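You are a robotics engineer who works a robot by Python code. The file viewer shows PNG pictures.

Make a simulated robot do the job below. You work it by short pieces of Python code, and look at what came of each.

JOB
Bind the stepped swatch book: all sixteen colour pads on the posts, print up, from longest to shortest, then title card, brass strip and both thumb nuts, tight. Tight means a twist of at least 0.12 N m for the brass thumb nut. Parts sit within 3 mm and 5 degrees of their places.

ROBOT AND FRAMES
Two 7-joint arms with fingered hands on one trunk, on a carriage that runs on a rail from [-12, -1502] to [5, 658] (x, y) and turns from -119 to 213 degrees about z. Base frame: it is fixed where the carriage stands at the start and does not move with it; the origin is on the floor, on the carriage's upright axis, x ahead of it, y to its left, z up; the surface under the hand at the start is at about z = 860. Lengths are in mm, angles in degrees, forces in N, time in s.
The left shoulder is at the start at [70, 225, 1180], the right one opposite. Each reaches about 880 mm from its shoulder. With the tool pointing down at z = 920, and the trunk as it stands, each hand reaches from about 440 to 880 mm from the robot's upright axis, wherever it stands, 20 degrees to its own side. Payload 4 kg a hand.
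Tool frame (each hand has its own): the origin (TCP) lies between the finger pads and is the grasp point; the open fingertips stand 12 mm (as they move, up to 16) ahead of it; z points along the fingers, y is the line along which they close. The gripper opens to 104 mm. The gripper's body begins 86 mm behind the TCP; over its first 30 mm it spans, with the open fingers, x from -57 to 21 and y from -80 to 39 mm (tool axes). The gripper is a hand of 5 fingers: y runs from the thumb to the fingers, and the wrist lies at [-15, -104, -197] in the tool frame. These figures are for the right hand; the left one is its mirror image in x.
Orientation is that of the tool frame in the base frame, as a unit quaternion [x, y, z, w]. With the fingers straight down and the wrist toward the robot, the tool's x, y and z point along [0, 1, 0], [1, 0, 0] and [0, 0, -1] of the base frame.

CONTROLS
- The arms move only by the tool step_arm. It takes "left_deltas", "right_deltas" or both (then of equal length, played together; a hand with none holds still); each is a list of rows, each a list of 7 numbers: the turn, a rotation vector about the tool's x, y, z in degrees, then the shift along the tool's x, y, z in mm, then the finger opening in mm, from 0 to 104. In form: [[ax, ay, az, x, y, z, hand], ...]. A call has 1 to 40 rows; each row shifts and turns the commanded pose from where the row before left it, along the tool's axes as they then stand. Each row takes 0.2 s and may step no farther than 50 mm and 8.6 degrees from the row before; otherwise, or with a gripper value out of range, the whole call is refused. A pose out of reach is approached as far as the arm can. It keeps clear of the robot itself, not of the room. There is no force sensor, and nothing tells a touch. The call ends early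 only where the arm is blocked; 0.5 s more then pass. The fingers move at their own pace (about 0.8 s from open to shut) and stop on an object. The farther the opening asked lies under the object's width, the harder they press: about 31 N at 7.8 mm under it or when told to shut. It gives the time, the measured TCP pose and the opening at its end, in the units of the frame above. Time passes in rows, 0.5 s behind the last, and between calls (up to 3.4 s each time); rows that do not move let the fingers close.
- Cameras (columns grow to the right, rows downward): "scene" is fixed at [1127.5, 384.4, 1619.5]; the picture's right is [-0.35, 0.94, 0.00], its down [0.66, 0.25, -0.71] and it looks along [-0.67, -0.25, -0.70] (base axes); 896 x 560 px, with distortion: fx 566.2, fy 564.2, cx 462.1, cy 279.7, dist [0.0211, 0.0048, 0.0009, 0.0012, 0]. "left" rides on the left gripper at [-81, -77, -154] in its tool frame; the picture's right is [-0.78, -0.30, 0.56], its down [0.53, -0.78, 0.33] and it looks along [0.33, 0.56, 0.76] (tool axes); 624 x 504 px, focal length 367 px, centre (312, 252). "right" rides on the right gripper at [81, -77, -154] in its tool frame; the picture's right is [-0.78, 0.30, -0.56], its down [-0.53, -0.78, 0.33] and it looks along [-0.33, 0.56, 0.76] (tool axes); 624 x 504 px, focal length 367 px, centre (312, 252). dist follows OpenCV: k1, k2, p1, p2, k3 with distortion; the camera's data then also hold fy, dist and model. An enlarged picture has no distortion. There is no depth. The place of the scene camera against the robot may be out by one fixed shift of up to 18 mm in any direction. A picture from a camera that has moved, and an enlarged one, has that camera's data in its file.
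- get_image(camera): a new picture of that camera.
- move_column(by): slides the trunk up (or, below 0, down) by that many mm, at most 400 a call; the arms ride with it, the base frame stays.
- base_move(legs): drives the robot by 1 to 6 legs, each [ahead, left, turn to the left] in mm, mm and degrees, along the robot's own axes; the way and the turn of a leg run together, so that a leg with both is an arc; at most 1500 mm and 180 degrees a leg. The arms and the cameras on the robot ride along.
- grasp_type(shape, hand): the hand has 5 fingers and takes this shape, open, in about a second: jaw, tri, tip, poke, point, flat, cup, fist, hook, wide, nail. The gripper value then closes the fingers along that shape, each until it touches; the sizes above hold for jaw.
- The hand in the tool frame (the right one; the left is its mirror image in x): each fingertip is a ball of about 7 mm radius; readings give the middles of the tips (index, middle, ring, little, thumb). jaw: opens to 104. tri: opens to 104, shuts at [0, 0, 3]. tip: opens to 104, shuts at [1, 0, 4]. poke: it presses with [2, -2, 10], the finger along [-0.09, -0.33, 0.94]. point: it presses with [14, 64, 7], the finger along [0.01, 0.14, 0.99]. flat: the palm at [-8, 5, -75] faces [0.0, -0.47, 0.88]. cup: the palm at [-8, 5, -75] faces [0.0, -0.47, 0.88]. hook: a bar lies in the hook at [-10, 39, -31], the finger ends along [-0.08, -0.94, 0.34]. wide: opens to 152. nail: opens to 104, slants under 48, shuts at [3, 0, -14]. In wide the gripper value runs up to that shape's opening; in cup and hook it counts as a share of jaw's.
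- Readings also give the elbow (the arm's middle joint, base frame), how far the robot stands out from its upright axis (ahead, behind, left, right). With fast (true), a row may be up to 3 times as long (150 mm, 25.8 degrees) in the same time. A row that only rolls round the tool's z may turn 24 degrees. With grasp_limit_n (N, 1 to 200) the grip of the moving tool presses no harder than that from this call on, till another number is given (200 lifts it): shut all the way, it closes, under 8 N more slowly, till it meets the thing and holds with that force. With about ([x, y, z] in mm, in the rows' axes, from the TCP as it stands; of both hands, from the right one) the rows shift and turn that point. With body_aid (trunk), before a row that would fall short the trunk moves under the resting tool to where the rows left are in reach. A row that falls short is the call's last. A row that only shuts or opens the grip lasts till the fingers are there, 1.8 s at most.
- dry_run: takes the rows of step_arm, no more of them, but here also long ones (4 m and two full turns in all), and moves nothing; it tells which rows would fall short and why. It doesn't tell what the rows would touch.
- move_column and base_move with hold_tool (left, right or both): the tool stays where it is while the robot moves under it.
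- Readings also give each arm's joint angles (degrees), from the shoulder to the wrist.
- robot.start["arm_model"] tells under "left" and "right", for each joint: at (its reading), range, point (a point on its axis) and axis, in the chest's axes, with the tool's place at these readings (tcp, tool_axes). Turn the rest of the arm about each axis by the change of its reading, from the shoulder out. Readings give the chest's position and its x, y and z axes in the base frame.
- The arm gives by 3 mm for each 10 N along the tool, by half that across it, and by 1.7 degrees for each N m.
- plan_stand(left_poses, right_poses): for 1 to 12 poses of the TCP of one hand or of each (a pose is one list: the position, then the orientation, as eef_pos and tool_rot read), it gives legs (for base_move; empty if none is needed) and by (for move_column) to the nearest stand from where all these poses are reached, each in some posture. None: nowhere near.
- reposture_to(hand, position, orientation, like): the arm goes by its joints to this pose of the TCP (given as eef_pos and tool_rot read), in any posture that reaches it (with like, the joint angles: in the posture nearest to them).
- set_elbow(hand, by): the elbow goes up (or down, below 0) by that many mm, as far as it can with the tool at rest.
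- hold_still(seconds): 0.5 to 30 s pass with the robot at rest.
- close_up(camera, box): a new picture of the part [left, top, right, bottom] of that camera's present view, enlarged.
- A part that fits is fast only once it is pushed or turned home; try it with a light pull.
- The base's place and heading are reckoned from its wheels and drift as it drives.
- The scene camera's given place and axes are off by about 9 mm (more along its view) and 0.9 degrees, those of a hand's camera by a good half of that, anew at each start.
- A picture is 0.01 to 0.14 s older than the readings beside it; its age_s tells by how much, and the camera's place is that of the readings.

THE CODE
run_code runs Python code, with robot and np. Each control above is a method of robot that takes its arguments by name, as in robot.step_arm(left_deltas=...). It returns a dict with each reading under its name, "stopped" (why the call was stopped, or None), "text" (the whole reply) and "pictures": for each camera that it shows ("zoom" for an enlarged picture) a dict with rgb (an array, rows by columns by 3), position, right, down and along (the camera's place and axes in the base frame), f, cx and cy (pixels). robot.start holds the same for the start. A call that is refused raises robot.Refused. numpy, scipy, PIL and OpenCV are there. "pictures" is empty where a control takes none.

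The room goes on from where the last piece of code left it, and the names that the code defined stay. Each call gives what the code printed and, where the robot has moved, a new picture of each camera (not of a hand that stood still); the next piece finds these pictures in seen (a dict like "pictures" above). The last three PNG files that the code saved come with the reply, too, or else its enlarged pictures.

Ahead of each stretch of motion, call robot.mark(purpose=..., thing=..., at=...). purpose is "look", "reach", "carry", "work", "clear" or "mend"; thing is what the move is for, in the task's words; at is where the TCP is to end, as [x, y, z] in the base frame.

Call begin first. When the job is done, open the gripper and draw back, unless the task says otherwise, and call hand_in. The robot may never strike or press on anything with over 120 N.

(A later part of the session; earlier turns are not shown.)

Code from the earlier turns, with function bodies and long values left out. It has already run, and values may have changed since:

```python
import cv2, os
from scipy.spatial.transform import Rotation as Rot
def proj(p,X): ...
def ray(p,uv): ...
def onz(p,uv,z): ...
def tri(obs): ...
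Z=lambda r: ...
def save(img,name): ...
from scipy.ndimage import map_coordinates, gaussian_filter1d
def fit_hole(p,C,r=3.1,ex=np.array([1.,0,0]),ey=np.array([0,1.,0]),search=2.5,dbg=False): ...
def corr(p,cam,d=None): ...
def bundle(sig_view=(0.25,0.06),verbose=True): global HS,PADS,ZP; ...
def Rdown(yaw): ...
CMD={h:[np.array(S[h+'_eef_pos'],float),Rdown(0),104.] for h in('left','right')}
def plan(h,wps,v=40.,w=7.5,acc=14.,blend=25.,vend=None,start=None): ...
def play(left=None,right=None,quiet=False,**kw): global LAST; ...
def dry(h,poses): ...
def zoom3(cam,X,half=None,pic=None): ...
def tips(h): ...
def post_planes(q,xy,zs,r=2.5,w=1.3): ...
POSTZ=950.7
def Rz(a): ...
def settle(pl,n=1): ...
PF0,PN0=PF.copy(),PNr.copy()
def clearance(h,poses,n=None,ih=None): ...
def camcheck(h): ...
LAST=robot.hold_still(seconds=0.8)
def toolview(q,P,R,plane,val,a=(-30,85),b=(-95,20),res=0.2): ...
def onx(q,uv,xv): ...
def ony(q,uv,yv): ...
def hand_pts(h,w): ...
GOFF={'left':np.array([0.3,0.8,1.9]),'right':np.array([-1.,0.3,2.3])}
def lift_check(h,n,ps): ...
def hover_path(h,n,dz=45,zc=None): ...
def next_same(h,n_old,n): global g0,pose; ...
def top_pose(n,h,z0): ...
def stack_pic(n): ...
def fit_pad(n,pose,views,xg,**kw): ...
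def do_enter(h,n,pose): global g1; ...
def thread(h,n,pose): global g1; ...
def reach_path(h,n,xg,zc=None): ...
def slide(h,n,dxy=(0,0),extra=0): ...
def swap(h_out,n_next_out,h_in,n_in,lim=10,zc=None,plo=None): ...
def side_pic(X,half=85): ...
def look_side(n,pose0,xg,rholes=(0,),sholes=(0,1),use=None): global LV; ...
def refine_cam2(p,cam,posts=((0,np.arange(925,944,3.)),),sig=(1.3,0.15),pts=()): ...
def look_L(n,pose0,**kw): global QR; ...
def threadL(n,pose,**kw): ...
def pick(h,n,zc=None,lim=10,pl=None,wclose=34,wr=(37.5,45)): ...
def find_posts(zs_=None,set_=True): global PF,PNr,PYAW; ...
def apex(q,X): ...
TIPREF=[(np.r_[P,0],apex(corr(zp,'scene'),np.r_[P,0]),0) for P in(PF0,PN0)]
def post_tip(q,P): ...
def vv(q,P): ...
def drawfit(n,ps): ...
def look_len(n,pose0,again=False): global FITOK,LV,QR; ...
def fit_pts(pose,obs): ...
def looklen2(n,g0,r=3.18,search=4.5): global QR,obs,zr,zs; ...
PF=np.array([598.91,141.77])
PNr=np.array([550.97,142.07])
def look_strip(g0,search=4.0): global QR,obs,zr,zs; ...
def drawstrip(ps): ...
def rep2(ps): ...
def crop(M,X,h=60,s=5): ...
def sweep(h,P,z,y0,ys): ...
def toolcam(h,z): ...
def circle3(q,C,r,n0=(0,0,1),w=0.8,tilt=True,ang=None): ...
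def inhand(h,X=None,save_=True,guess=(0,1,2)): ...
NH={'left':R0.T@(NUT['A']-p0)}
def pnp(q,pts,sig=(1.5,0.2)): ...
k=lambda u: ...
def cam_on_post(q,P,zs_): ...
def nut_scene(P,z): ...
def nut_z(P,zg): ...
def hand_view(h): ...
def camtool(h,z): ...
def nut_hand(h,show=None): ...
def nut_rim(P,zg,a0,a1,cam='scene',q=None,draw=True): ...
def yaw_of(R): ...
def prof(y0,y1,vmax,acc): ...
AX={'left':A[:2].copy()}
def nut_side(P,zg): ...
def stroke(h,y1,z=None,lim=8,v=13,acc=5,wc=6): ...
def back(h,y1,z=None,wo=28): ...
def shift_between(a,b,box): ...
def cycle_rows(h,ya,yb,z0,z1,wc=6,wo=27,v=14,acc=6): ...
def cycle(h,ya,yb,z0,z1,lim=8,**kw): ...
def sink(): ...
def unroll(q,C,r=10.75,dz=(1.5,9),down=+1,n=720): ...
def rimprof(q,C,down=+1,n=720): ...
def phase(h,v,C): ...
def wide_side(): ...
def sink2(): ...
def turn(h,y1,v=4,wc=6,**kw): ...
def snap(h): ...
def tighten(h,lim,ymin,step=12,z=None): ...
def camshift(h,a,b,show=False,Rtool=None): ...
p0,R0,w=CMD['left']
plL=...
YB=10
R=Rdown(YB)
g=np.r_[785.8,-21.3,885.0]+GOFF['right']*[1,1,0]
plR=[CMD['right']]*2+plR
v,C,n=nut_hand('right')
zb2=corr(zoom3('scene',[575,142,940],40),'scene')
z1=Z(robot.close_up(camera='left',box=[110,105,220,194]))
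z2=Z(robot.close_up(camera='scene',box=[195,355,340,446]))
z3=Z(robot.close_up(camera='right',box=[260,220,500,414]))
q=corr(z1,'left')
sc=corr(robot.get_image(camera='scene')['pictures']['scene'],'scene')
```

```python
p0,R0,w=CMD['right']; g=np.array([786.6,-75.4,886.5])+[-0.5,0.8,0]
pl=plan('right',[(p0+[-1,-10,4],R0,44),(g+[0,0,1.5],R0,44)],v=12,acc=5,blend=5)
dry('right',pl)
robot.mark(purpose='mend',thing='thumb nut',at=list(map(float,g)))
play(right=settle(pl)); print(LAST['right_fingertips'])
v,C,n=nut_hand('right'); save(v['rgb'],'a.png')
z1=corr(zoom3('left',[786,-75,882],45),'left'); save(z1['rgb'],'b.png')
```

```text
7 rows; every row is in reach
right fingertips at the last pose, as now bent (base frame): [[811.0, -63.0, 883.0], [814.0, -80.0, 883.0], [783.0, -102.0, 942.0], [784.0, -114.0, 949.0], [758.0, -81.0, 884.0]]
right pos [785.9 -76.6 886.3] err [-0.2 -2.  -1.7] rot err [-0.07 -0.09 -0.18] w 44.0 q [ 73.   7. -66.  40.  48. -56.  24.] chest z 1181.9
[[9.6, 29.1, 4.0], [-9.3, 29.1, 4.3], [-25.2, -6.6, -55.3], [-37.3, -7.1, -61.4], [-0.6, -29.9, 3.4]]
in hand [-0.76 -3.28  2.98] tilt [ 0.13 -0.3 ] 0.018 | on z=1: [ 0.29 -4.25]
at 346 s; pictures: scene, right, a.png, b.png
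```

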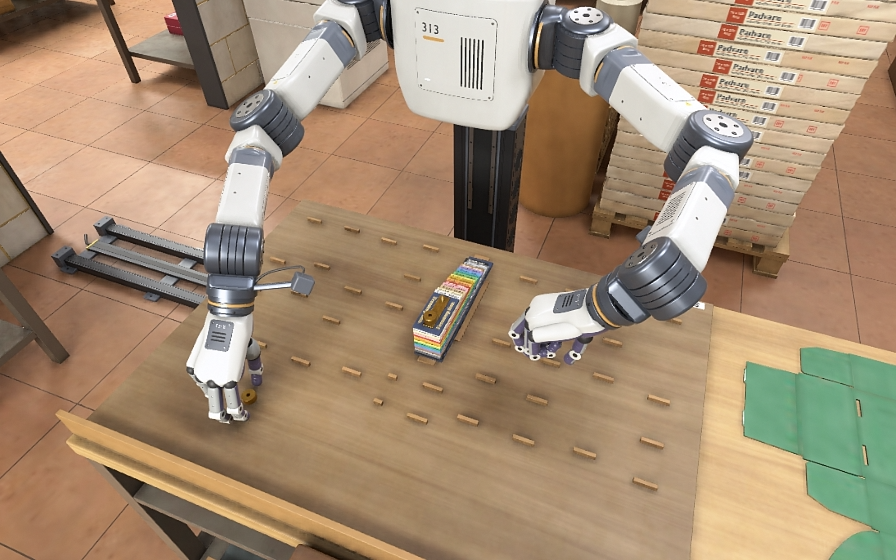

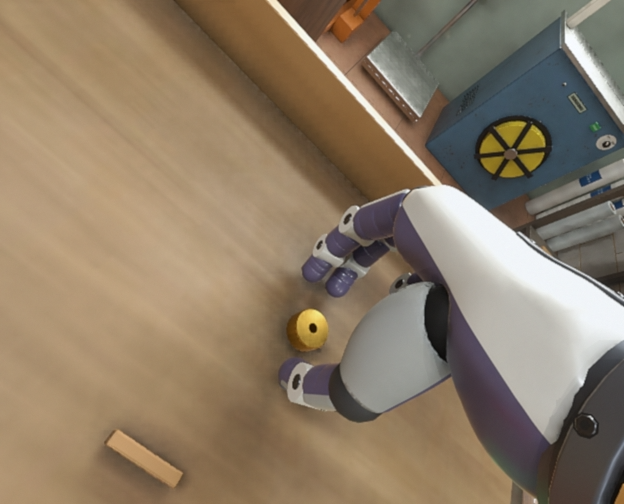

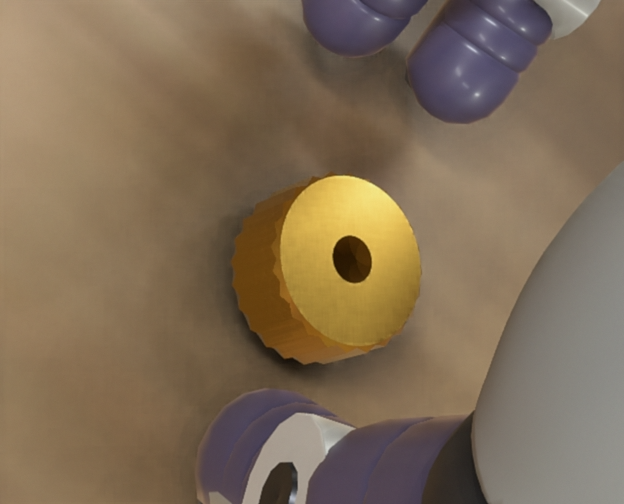

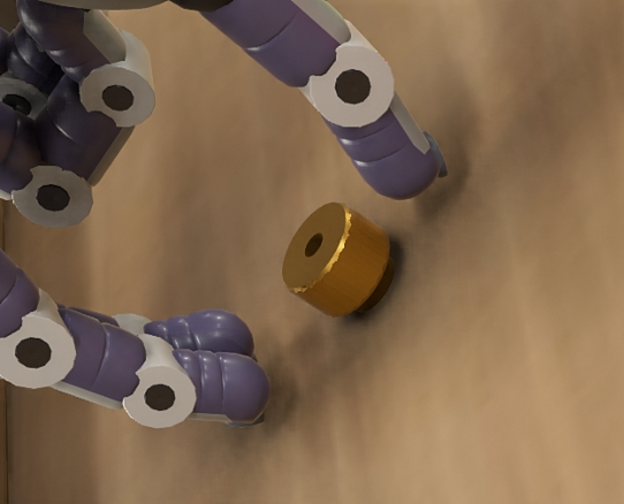

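```python
p0,R0,w=CMD['right']; p1=p0+R0@np.array([-0.5,-3.0,2.4])
robot.mark(purpose='reach',thing='thumb nut',at=list(map(float,p1)))
play(right=[((p0+p1)/2,R0,40),(p1,R0,34),(p1,R0,26),(p1,R0,8),(p1,R0,8),(p1,R0,8)],grasp_limit_n=8); print(LAST['right_fingertips'])
vB,C,n=nut_hand('right'); save(vB['rgb'],'a.png')
z1=corr(zoom3('left',[786,-75,882],45),'left'); save(z1['rgb'],'b.png')
print(TIPREF)
```

```text
right pos [783.7 -77.6 883. ] err [ 0.47 -1.99 -2.6 ] rot err [-0.07 -0.09 -0.18] w 16.6 q [ 72.   8. -66.  41.  48. -56.  24.] chest z 1181.9
[[7.9, 15.3, 4.6], [-7.8, 14.4, 4.0], [-24.9, -7.1, -58.6], [-36.4, -8.7, -65.6], [0.9, -15.4, 3.2]]
in hand [0.83 2.15 0.93] tilt [ 0.36 -2.15] 0.007 | on z=1: [0.79 2.19]
[(array([598.93, 142.06,   0.  ]), np.float64(952.8961533749522), 0), (array([550.99, 142.4 ,   0.  ]), np.float64(952.7961533749523), 0)]
at 349 s; pictures: scene, right, a.png, b.png
```

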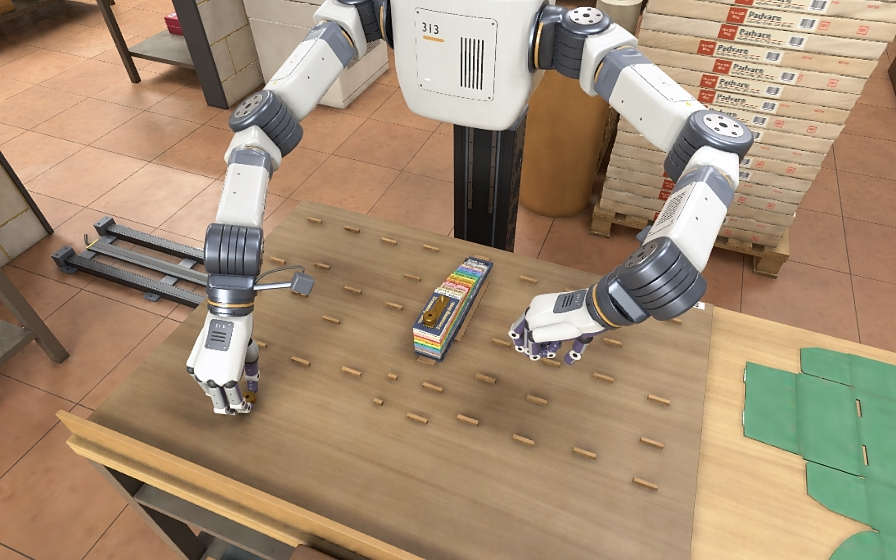

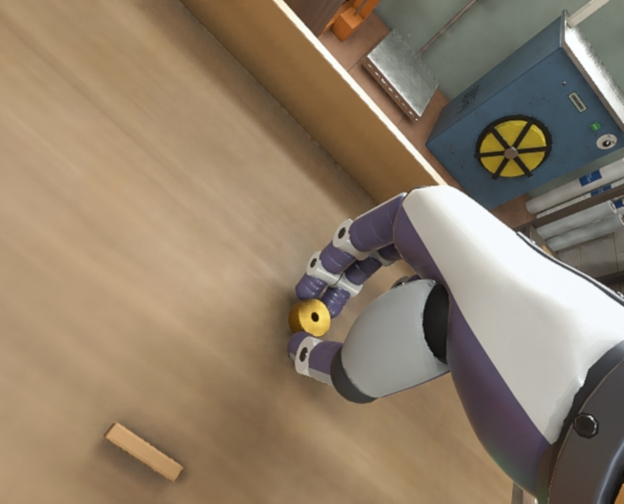

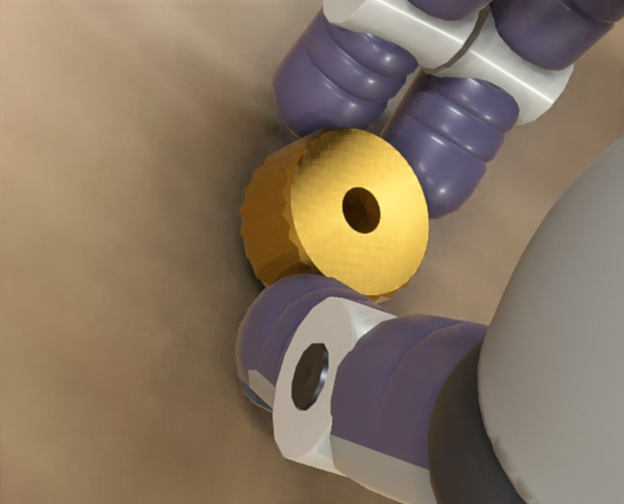

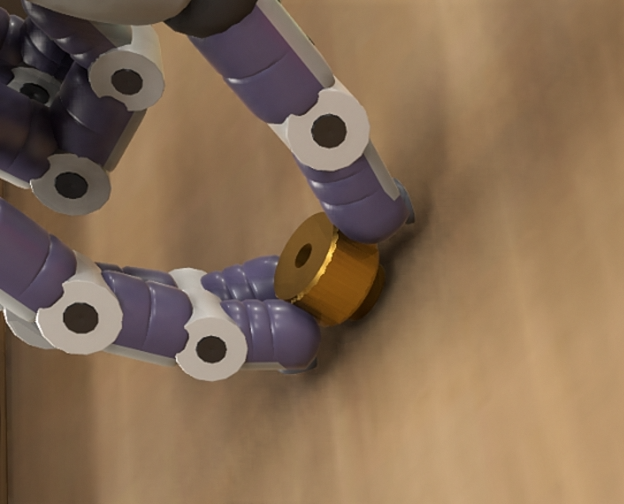

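```python
zb2=corr(zoom3('scene',[575,142,940],50),'scene'); X,zt,ng=post_tip(zb2,PNr); Xr,zr_,_=TIPREF[1]
Y=X+[0,0,zt]; vv=Y-zb2['position']; Y=zb2['position']+vv*(zr_-zb2['position'][2])/vv[2]; Pn=Y[:2]-Xr[:2]+PN0; print('near post',Pn,ng,PNr)
f=fit_hole(zb2,np.r_[PF,954.9],2.88,search=2); print('nut A',f['C'],np.linalg.norm(f['C'][:2]-Pn))
PNr=Pn; PF=Pn+(f['C'][:2]-Pn)/np.linalg.norm(f['C'][:2]-Pn)*HS; PYAW=float(np.degrees(np.arctan2(*(PF-PNr)[::-1]))); print(PF,PNr,PYAW)
def upright(n): return Rot.align_vectors([[0,0,1]],[n])[0].as_matrix()
p0,R0,w=CMD['right']; NH['right']=np.array([0.3,1.5,3.0]); TL=upright(n)
R1=Rdown(133)@TL; p1=np.r_[PNr,POSTZ+15+7]-R1@NH['right']
pl=plan('right',[(p0+[-10,3,45],R0,w),([p1[0]+45,p1[1]-60,996],Rdown(112)@TL,w),(p1+[0,0,18],R1,w),(p1,R1,w,12)],v=36,acc=9,blend=16)
for a_ in pl: print(np.round(a_[0],1),round(yaw_of(a_[1])))
dry('right',pl)
```

```text
near post [550.52 142.42] 3.76 [550.34 142.35]
nut A [598.42 141.12 954.9 ] 47.923557192789595
[598.44 141.12] [550.52 142.42] -1.5552203168094652
[782.  -75.2 891.2] 10
[778.9 -74.3 905.2] 10
[773.6 -72.2 925.3] 11
[763.1 -63.7 934.4] 16
[750.4 -52.7 939.1] 23
[737.8 -41.7 943.7] 30
[725.1 -30.6 948.4] 38
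[712.5 -19.6 953.1] 45
[699.9  -8.6 957.8] 52
[687.2   2.5 962.5] 60
[674.6  13.5 967.2] 67
[662.   24.6 971.9] 74
[649.3  35.6 976.5] 82
[636.6  46.7 981.2] 89
[624.   57.7 985.9] 96
[611.4  68.7 990.6] 104
[598.6  80.3 995. ] 111
[583.5  99.2 995.4] 118
[569.1 118.4 994.7] 125
[558.4 132.6 994.2] 130
[553.5 139.3 989.6] 132
[551.8 141.4 981.7] 133
[551.8 141.4 976. ] 133
23 rows; every row is in reach
right fingertips at the last pose, as now bent (base frame): [[536.0, 146.0, 971.0], [548.0, 156.0, 971.0], [576.0, 151.0, 1033.0], [585.0, 157.0, 1039.0], [562.0, 129.0, 971.0]]
at 349 s; pictures: scene, 1520_zoom.png
```

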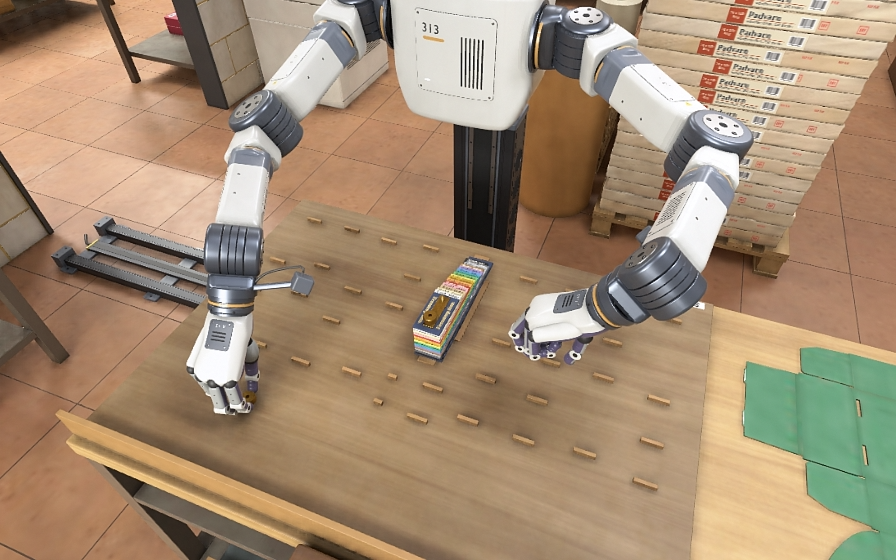

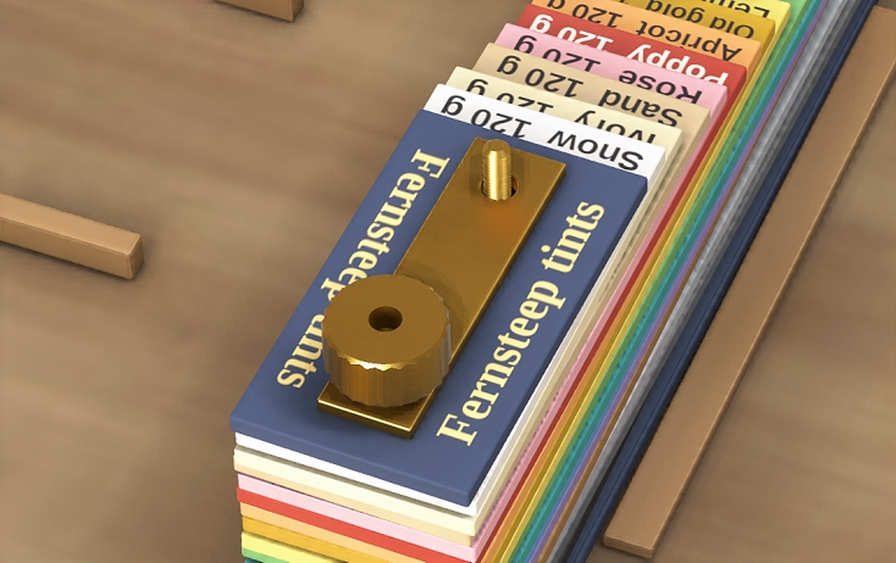

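```python
robot.mark(purpose='carry',thing='thumb nut',at=[float(p1[0]),float(p1[1]),float(p1[2]-14)])
play(right=settle(pl)); print(LAST['right_fingertips'])
vB,C,n=nut_hand('right')
zs,fs=nut_scene(PNr,973); save(zs['rgb'],'a.png')
zl=corr(zoom3('left',[*PNr,957],45),'left'); zr=corr(zoom3('right',[565,142,945],95),'right')
save(np.hstack([zl['rgb'],zr['rgb']]),'b.png')
```

```text
right pos [551.2 140.8 974. ] err [-0.62 -0.64 -1.96] rot err [-0.18 -0.06 -0.29] w 15.3 q [ 83. -10. -75.  37. 112. -91. -85.] chest z 1182.4
[[8.6, 13.8, 3.7], [-9.3, 12.8, 3.5], [-25.1, -4.1, -65.3], [-37.6, -5.2, -69.8], [-1.7, -15.7, 3.1]]
in hand [0.01 0.86 1.36] tilt [-0.32 -0.64] 0.024 | on z=1: [0.2  0.67]
scene: nut hole on z=973.0 [ 1.69 -0.75] [2.87 0.03 1.  ]
at 354 s; pictures: scene, right, a.png, b.png
```

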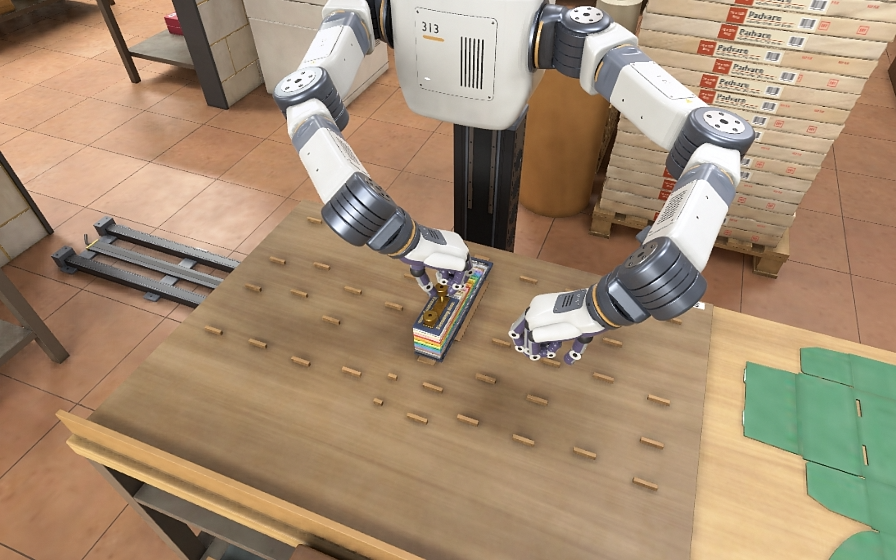

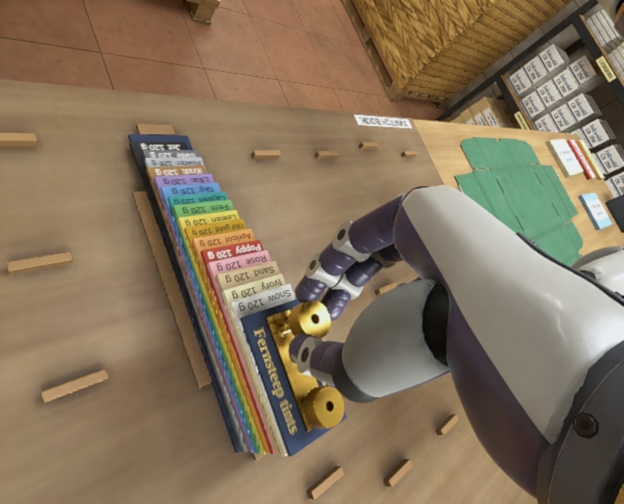

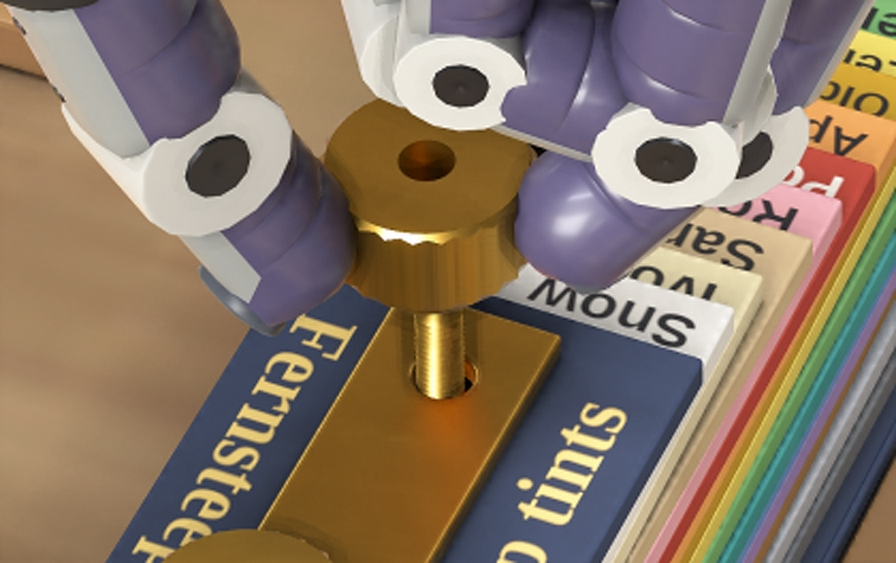

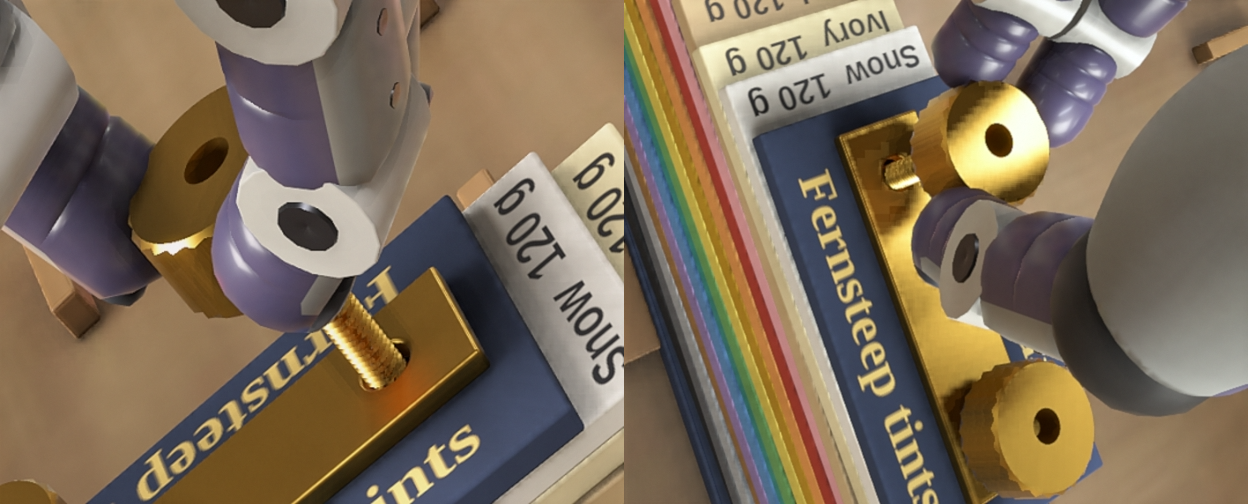

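```python
def nutB(zg,zsl=(941.5,942,942.5,943,944)):
    zs,fs=nut_scene(PNr,zg); zl=corr(zoom3('left',[*PNr,955],45),'left'); ob=[(zs,fs['uv'])]
    print([(np.round(a[1][:2]-PNr,2),round(a[2],2)) for a in post_planes(zl,PNr,zsl)])
    ql,d=cam_on_post(zl,PNr,zsl); fl=fit_hole(ql,np.r_[PNr,zg],2.88,search=5); print('left',d,fl['C'][:2]-PNr,np.round([fl['r'],fl['rms'],fl['inl']],2))
    # the side camera only gives the offset across its view
    o=zs['position']; dv=ray(zs,fs['uv'])[0]; nl=np.cross(ray(ql,fl['uv'])[0],[0,0,1]); t=((ql['position']-o)@nl)/(dv@nl); X=o+t*dv
    print('nut top',X-np.r_[PNr,POSTZ+15],'| full tri',tri([(zs,fs['uv']),(ql,fl['uv'])])[0]-np.r_[PNr,POSTZ+15]); save(np.hstack([cv2.resize(zs['rgb'],(802,504)),zl['rgb']]),'a.png'); return X
X=nutB(972)
qr,d=cam_on_post(zr,PNr,[941,941.5,942]); fr=fit_hole(qr,np.r_[PNr,X[2]],2.88,search=4); print(d,fr['C'][:2]-PNr)
p0,R0,w=CMD['right']; print(R0.T@(X-p0))
```

```text
scene: nut hole on z=972.0 [ 0.8  -1.13] [2.87 0.03 1.  ]
[(array([1.27, 0.11]), np.float64(5.0)), (array([1.27, 0.11]), np.float64(5.0)), (array([1.27, 0.11]), np.float64(5.0)), (array([1.27, 0.11]), np.float64(5.0)), (array([1.27, 0.11]), np.float64(5.0))]
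left [1.27 0.11] [ 1.25 -1.38] [2.84 0.03 1.  ]
nut top [ 1.21 -0.96  6.44] | full tri [ 1.16 -0.96  6.29]
[-0.88  0.02] [1.   0.57]
[ 0.07 -0.04  3.51]
at 354 s; pictures: a.png
```

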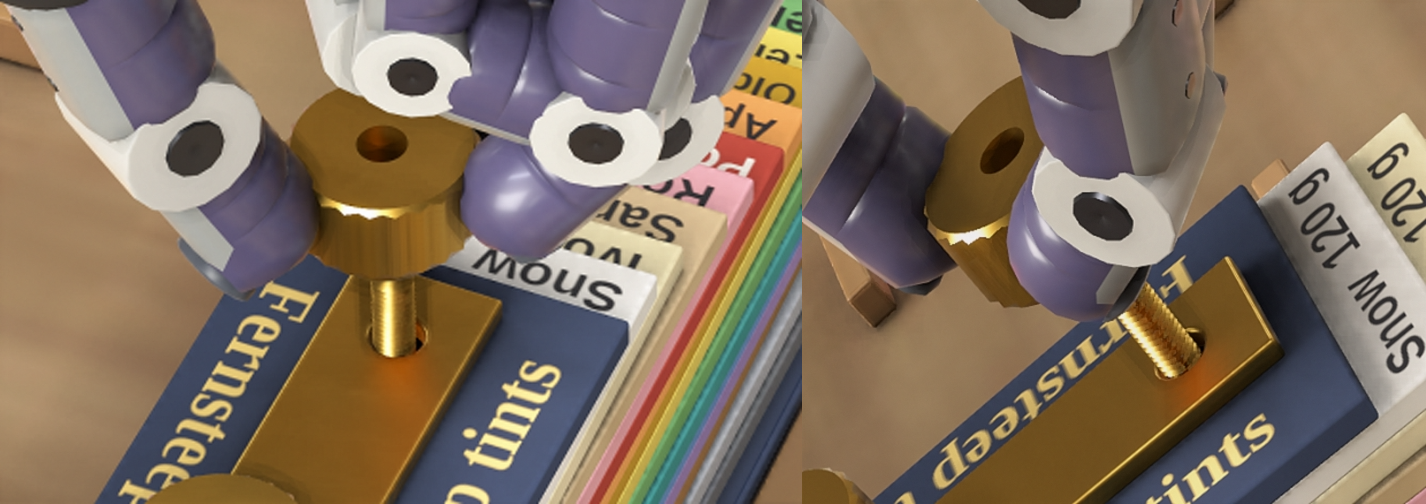

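```python
def cam_on_post(q,P,zs_):
    o=dict(q); tot=np.zeros(2)
    for it in range(3):
        d=np.median([a[1][:2]-P for a in post_planes(o,P,zs_) if 4.3<a[2]<5.3],axis=0); o['position']=np.array(o['position'])-np.r_[d,0]; tot+=d
    return o,tot
X=nutB(972); NH['right']=R0.T@(X-p0); R1=Rdown(133); p1=np.r_[PNr,POSTZ+15+2]-R1@NH['right']; print(NH['right'],p1-p0)
robot.mark(purpose='carry',thing='thumb nut',at=[float(p1[0]),float(p1[1]),float(p1[2]-9)])
play(right=settle(plan('right',[(p1,R1,w)],v=6,acc=4,w=2)))
X=nutB(968,zsl=(941.5,942,942.5)); vB,C,n=nut_hand('right')
```

```text
scene: nut hole on z=972.0 [ 0.8  -1.13] [2.87 0.02 1.  ]
[(array([1.27, 0.11]), np.float64(5.0)), (array([1.27, 0.11]), np.float64(5.0)), (array([1.27, 0.11]), np.float64(5.0)), (array([1.27, 0.11]), np.float64(5.0)), (array([1.27, 0.11]), np.float64(5.0))]
left [1.49 0.14] [ 1.03 -1.4 ] [2.84 0.03 1.  ]
nut top [ 0.99 -1.05  6.2 ] | full tri [ 0.99 -1.05  6.19]
[0.29 0.03 3.74] [-1.07  1.17 -4.2 ]
right pos [551.4 142.9 972. ] err [0.65 0.3  0.24] rot err [-0.04  0.11 -0.29] w 15.3 q [ 85. -10. -81.  38. 116. -89. -85.] chest z 1182.3
scene: nut hole on z=968.0 [-1.02 -0.46] [2.87 0.02 1.  ]
[(array([1.27, 0.11]), np.float64(5.0)), (array([1.27, 0.11]), np.float64(5.0)), (array([1.27, 0.11]), np.float64(5.0))]
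left [1.55 0.14] [-0.06 -1.24] [2.93 0.03 1.  ]
nut top [-0.17 -0.1   2.92] | full tri [-0.23 -0.1   2.74]
in hand [-0.3   1.32  1.24] tilt [-0.53 -0.48] 0.019 | on z=1: [-0.18  1.19]
at 355 s; pictures: scene, right, a.png
```

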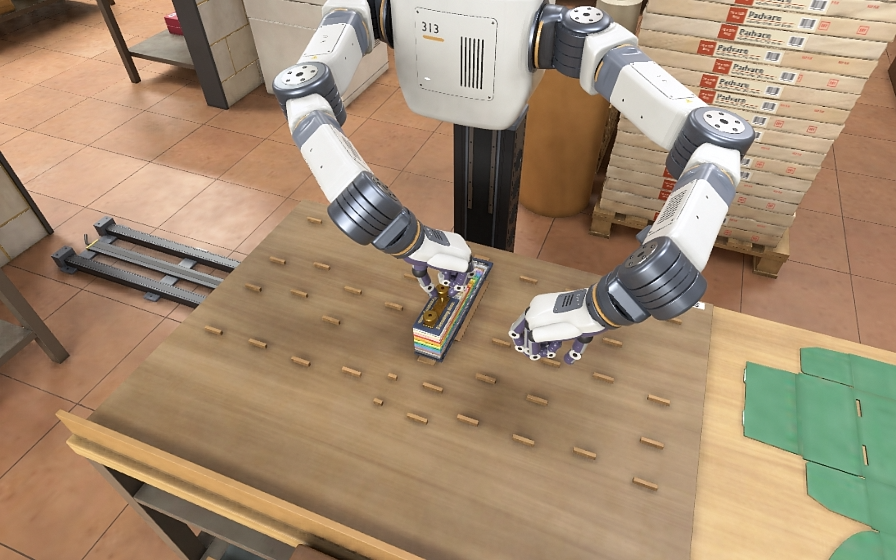

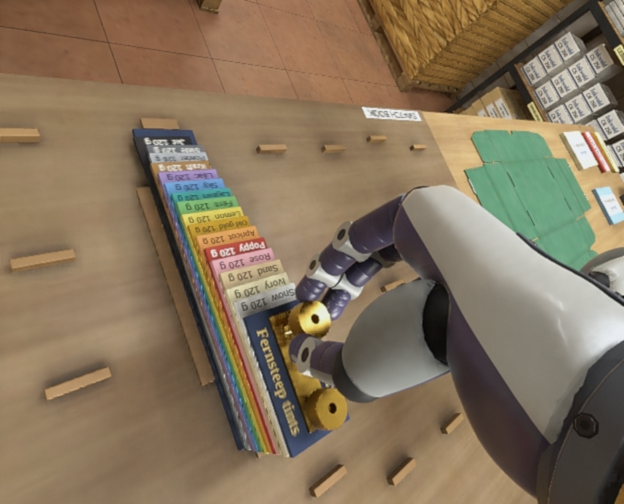

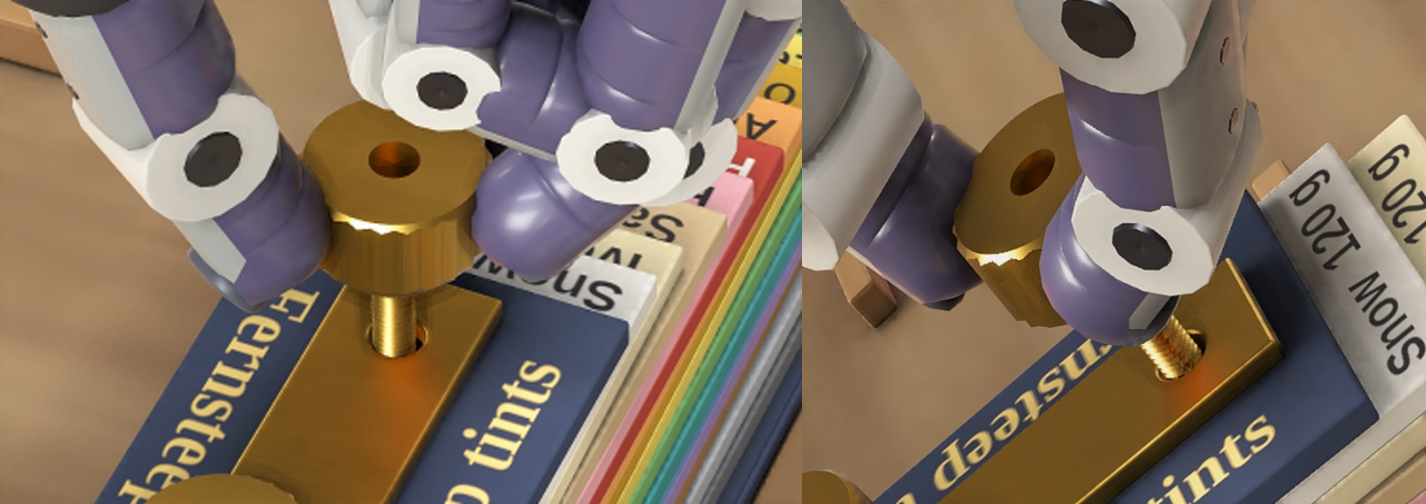

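```python
p0,R0,w=CMD['right']; p1=p0+[0.15,0.1,0]
robot.mark(purpose='carry',thing='thumb nut',at=[float(p1[0]),float(p1[1]),float(p1[2]-10.6)])
play(right=[(p1-[0,0,d],R0,w) for d in(1.2,2.6,4.2,6.0,7.8,9.4,10.6,10.6)])
zs,X=nut_z(PNr,958.5); vB,C,n=nut_hand('right'); print(CMD['right'][0],LAST['right_fingertips'])
zl=corr(zoom3('left',[*PNr,952],45),'left'); save(np.hstack([cv2.resize(zs['rgb'],(802,504)),zl['rgb']]),'a.png')
```

```text
right pos [550.3 141.5 959. ] err [-0.6  -1.2  -2.16] rot err [-0.04  0.11 -0.29] w 15.8 q [ 84. -10. -81.  38. 116. -88. -86.] chest z 1182.3
scene: nut top on the axis z=958.21 lateral [ 0.17 -0.4 ] [2.89 0.01 1.  ]
in hand [-0.16  0.85  0.39] tilt [0.07 0.51] 0.025 | on z=1: [-0.49  1.17]
[550.9  142.7  961.16] [[8.6, 13.8, 3.7], [-9.0, 13.4, 2.7], [-25.1, -4.1, -65.3], [-37.6, -5.2, -69.8], [0.3, -16.1, 2.0]]
at 357 s; pictures: scene, right, a.png
```

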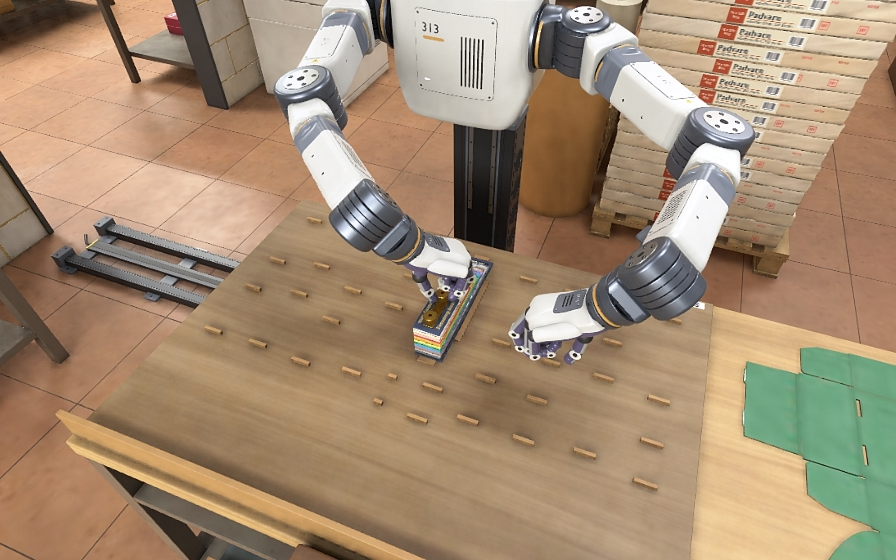

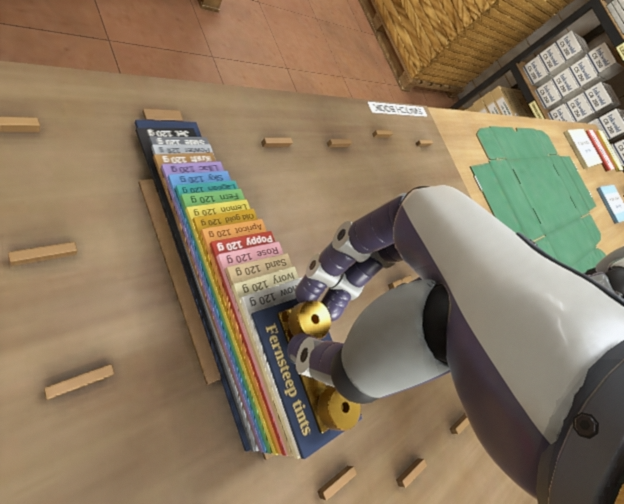

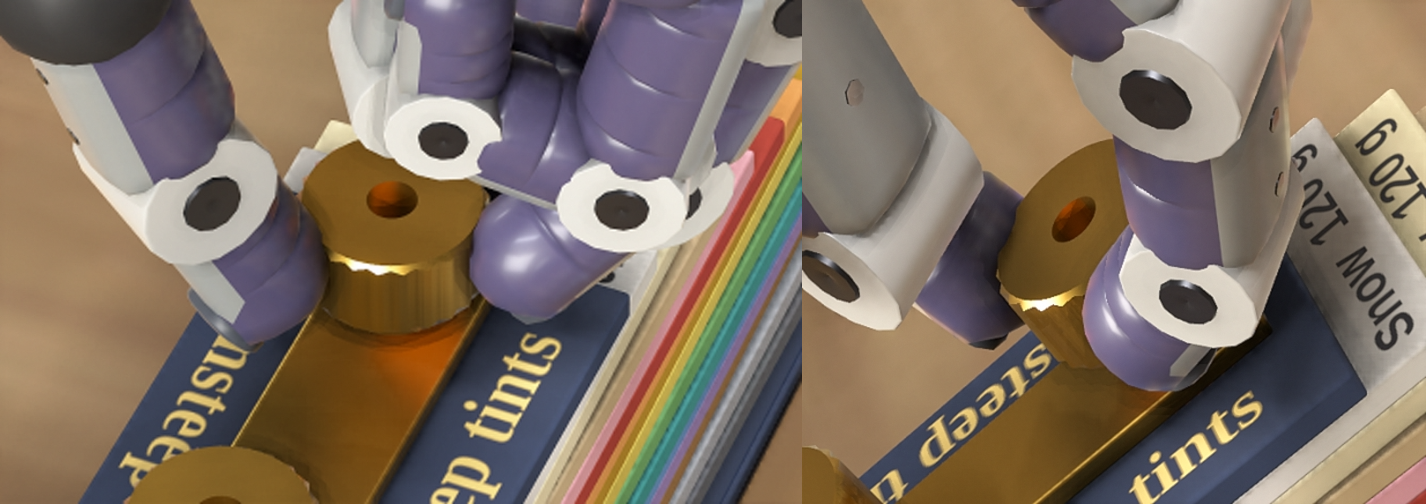

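```python
p0,R0,w=CMD['right']; AX['right']=p0[:2]+[0,0.2]; c=np.r_[AX['right'],p0[2]-0.8]
pl=[(c,R0,w)]+[(c,Rdown(y),w) for y in prof(133,-35,11,4)]
r=dry('right',pl)
if 'every row' in r['text']:
    phase('right',vB,C)
    robot.mark(purpose='work',thing='thumb nut',at=list(map(float,c)))
    play(right=pl); print(LAST['right_fingertips'])
    vB2,C,n=nut_hand('right'); phase('right',vB2,C); save(np.hstack([vB['rgb'],vB2['rgb']]),'b.png')
    zs=corr(zoom3('scene',[570,142,950],35),'scene'); zl=corr(zoom3('left',[570,142,950],50),'left'); save(np.hstack([cv2.resize(zs['rgb'],(802,504)),zl['rgb']]),'a.png')
```

```text
19 rows; every row is in reach
right fingertips at the last pose, as now bent (base frame): [[567.0, 141.0, 955.0], [556.0, 127.0, 956.0], [533.0, 124.0, 1024.0], [525.0, 115.0, 1029.0], [538.0, 151.0, 956.0]]
knurl phase: in hand 13.6, in the world 14.1 (strength 3.5)
right pos [550.5 141.5 959. ] err [-0.4  -1.4  -1.36] rot err [-0.1  -0.31  0.03] w 13.8 q [  89.  -14.  -93.   69.   56. -104.  114.] chest z 1183.0
[[8.6, 13.8, 3.7], [-9.0, 13.4, 2.7], [-25.1, -4.1, -65.3], [-37.6, -5.2, -69.8], [0.3, -16.1, 2.0]]
in hand [0.27 0.75 1.33] tilt [-0.19  0.1 ] 0.022 | on z=1: [0.44 0.58]
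knurl phase: in hand 10.1, in the world 14.9 (strength 0.7)
at 362 s; pictures: scene, right, b.png, a.png
```

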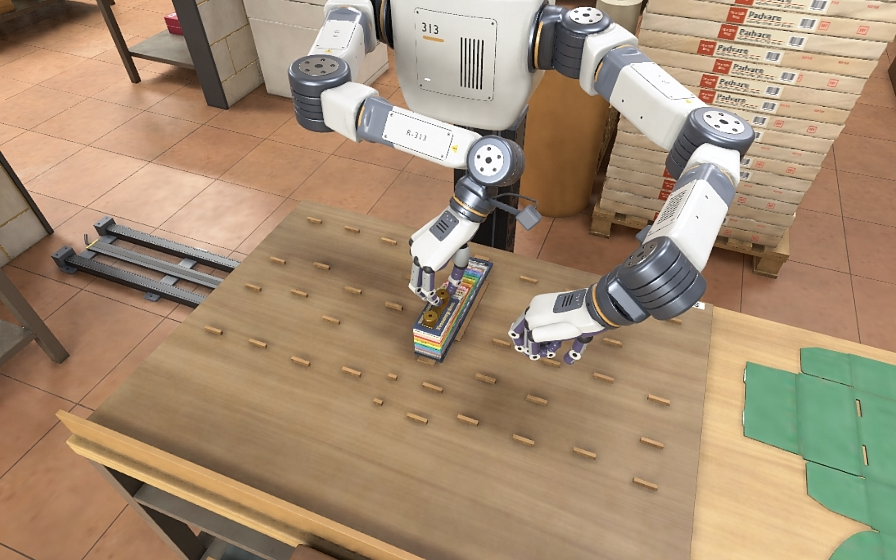

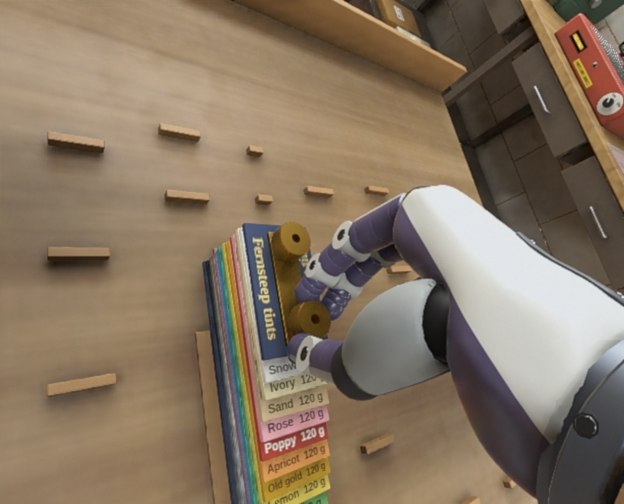

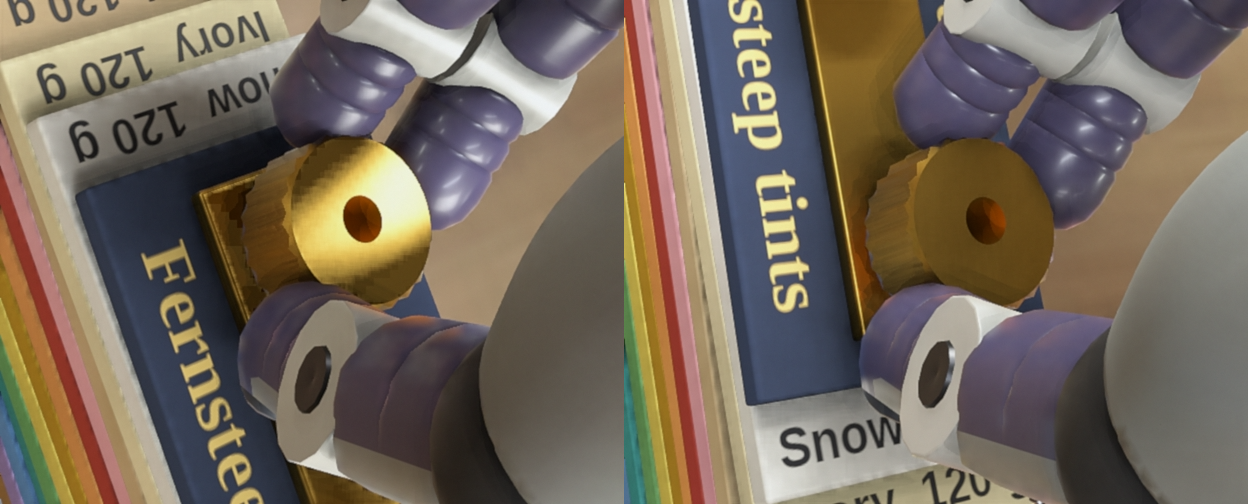

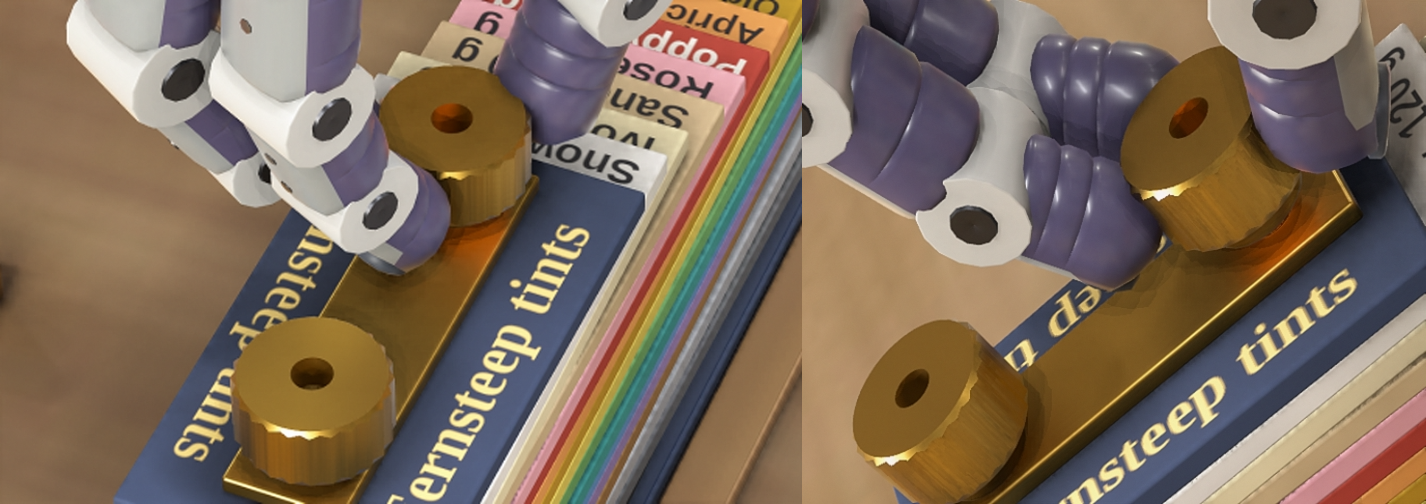

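```python
def dzAB(g=2.0):
    q=corr(zoom3('scene',[575,142,955],30),'scene'); a=fit_hole(q,np.r_[PF,954.9],2.88,search=3); b=fit_hole(q,np.r_[PNr,954.9+g],2.88,search=3.5)
    d=ray(q,b['uv'])[0]; o=np.array(q['position']); zz=np.arange(950,965,0.01); P=o+d*((zz-o[2])/d[2])[:,None]; i=np.abs(np.linalg.norm(P[:,:2]-a['C'][:2],axis=1)-HS).argmin()
    print('B over A by %.2f'%(zz[i]-954.9),'A',a['C'][:2],'B',P[i,:2],'fit',round(a['inl'],2),round(b['inl'],2)); return q,zz[i]-954.9,a['C'],P[i]
q,h0,_,_=dzAB(3)
back('right',133,z=CMD['right'][0][2],wo=27)
q,h1,_,_=dzAB(3); save(q['rgb'],'a.png'); vB,C,n=nut_hand('right'); phase('right',vB,C)
```

```text
B over A by 2.81 A [599.24 141.77] B [551.3  142.45] fit 1.0 1.0
right pos [549.5 142.4 959.3] err [-1.4  -0.5  -1.06] rot err [0.06 0.15 0.07] w 29.5 q [ 84. -10. -81.  37. 116. -89. -86.] chest z 1181.8
B over A by 2.80 A [599.23 141.68] B [551.29 142.3 ] fit 1.0 1.0
in hand [-0.27 -1.1   0.11] tilt [-0.16  0.1 ] 0.021 | on z=1: [-0.75 -0.64]
knurl phase: in hand 14.1, in the world 14.0 (strength 4.4)
at 366 s; pictures: scene, right, a.png
```

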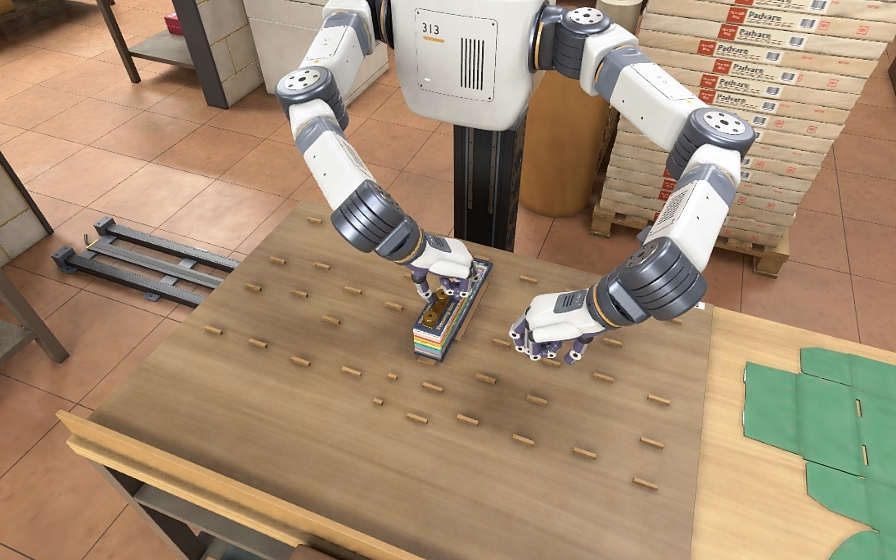

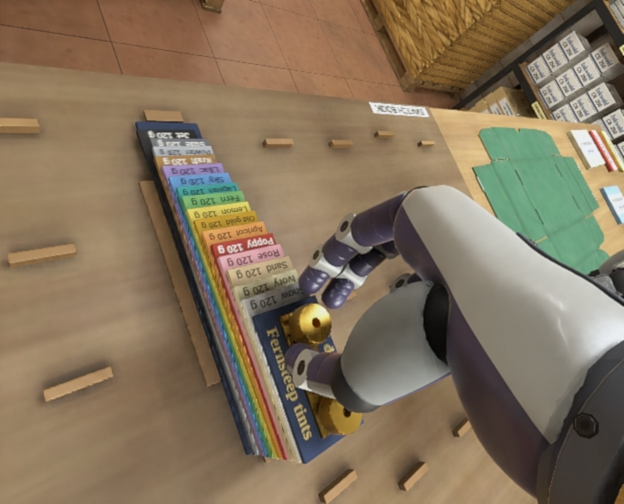

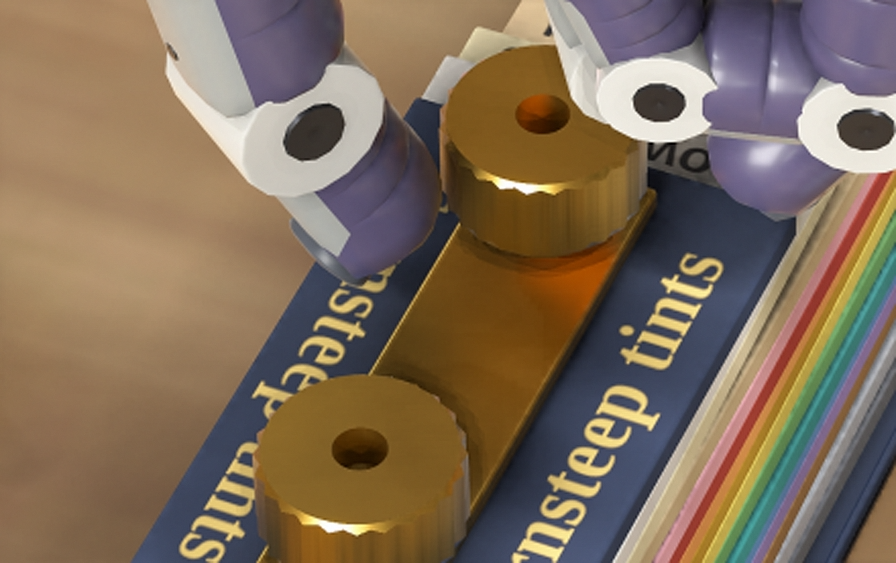

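```python
def phase_scene(q,C):
    a=np.arange(720)*0.5; I=rimprof(q,C,down=-1)[14:26].mean((0,2)); I=np.sqrt(I+1); da=(a-23+180)%360-180
    wv=np.clip(1-(da/55)**2,0,None); I=I-gaussian_filter1d(I,15,mode='wrap'); F=(I*wv*np.exp(-1j*np.radians(24*a))).sum(); return round(float((-np.degrees(np.angle(F))/24)%15),1),round(float(abs(F)/wv.sum()),2)
def state(g):
    q=corr(zoom3('scene',[578,142,953],34),'scene'); a=fit_hole(q,np.r_[PF,954.9],2.88,search=3); b=fit_hole(q,np.r_[PNr,954.9+g],2.88,search=3.5)
    d=ray(q,b['uv'])[0]; o=np.array(q['position']); zz=np.arange(950,965,0.01); P=o+d*((zz-o[2])/d[2])[:,None]; i=np.abs(np.linalg.norm(P[:,:2]-a['C'][:2],axis=1)-HS).argmin()
    yw=np.degrees(np.arctan2(*(a['C'][:2]-P[i,:2])[::-1])); pa,pb=phase_scene(q,a['C']),phase_scene(q,P[i])
    print('B over A %.2f'%(zz[i]-954.9),'B',P[i,:2],'book yaw %.2f'%yw,'fit',round(a['inl'],2),round(b['inl'],2),'| knurl on the book: A %.1f B %.1f'%((pa[0]-yw)%15,(pb[0]-yw)%15),pa[1],pb[1]); return q,zz[i]-954.9
q,g=state(2.8)
for i in range(6):
    z=954.9+g+2.5
    r=cycle('right',133,-35,z,z-0.35,wo=27)
    q,g=state(g-0.35)
    if r['stopped'] or g<0.55: break
save(q['rgb'],'a.png')
```

```text
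B over A 2.80 B [551.3  142.28] book yaw -0.74 fit 1.0 1.0 | knurl on the book: A 7.1 B 14.3 0.4 0.45
right pos [551.8 141.8 958.5] err [ 0.9  -1.1  -1.35] rot err [-0.15  0.06 -0.08] w 27.4 q [ 85. -11. -82.  37. 116. -89. -86.] chest z 1179.4
7.6 s 29 rows
B over A 2.44 B [551.35 142.63] book yaw -0.54 fit 1.0 0.82 | knurl on the book: A 7.1 B 10.0 0.41 0.43
right pos [550.7 142.2 957.9] err [-0.2  -0.7  -1.59] rot err [-0.23  0.28 -0.33] w 26.6 q [ 85. -11. -83.  36. 117. -88. -86.] chest z 1181.4
7.4 s 29 rows
B over A 2.11 B [551.38 142.53] book yaw -0.45 fit 1.0 0.83 | knurl on the book: A 7.1 B 14.3 0.42 0.45
right pos [550.4 141.8 957.8] err [-0.5  -1.1  -1.36] rot err [-0.04  0.11 -0.18] w 26.8 q [ 84. -10. -81.  37. 116. -89. -86.] chest z 1181.5
7.3 s 29 rows
B over A 1.70 B [551.38 142.56] book yaw -0.41 fit 1.0 0.82 | knurl on the book: A 7.1 B 0.4 0.39 0.48
right pos [550.7 141.3 958. ] err [-0.2  -1.6  -0.75] rot err [-0.26  0.02 -0.18] w 27.6 q [ 85. -10. -82.  37. 117. -89. -86.] chest z 1177.8
7.5 s 29 rows
B over A 1.44 B [551.09 142.2 ] book yaw -0.37 fit 1.0 0.88 | knurl on the book: A 7.2 B 2.8 0.42 0.41
right pos [550.9 142.7 956.8] err [ 0.   -0.2  -1.69] rot err [ 0.09  0.4  -0.08] w 26.7 q [ 84. -10. -82.  37. 116. -88. -86.] chest z 1183.0
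7.7 s 29 rows
B over A 1.06 B [551.4  142.85] book yaw -0.39 fit 1.0 0.83 | knurl on the book: A 7.3 B 8.5 0.42 0.42
right pos [550.9 142.4 956.3] err [ 0.   -0.5  -1.81] rot err [ 0.02  0.26 -0.08] w 28.8 q [ 85. -10. -84.  37. 119. -88. -86.] chest z 1177.7
7.6 s 29 rows
B over A 0.66 B [551.4  142.11] book yaw -0.40 fit 1.0 0.85 | knurl on the book: A 7.1 B 5.4 0.41 0.43
at 411 s; pictures: scene, a.png
```

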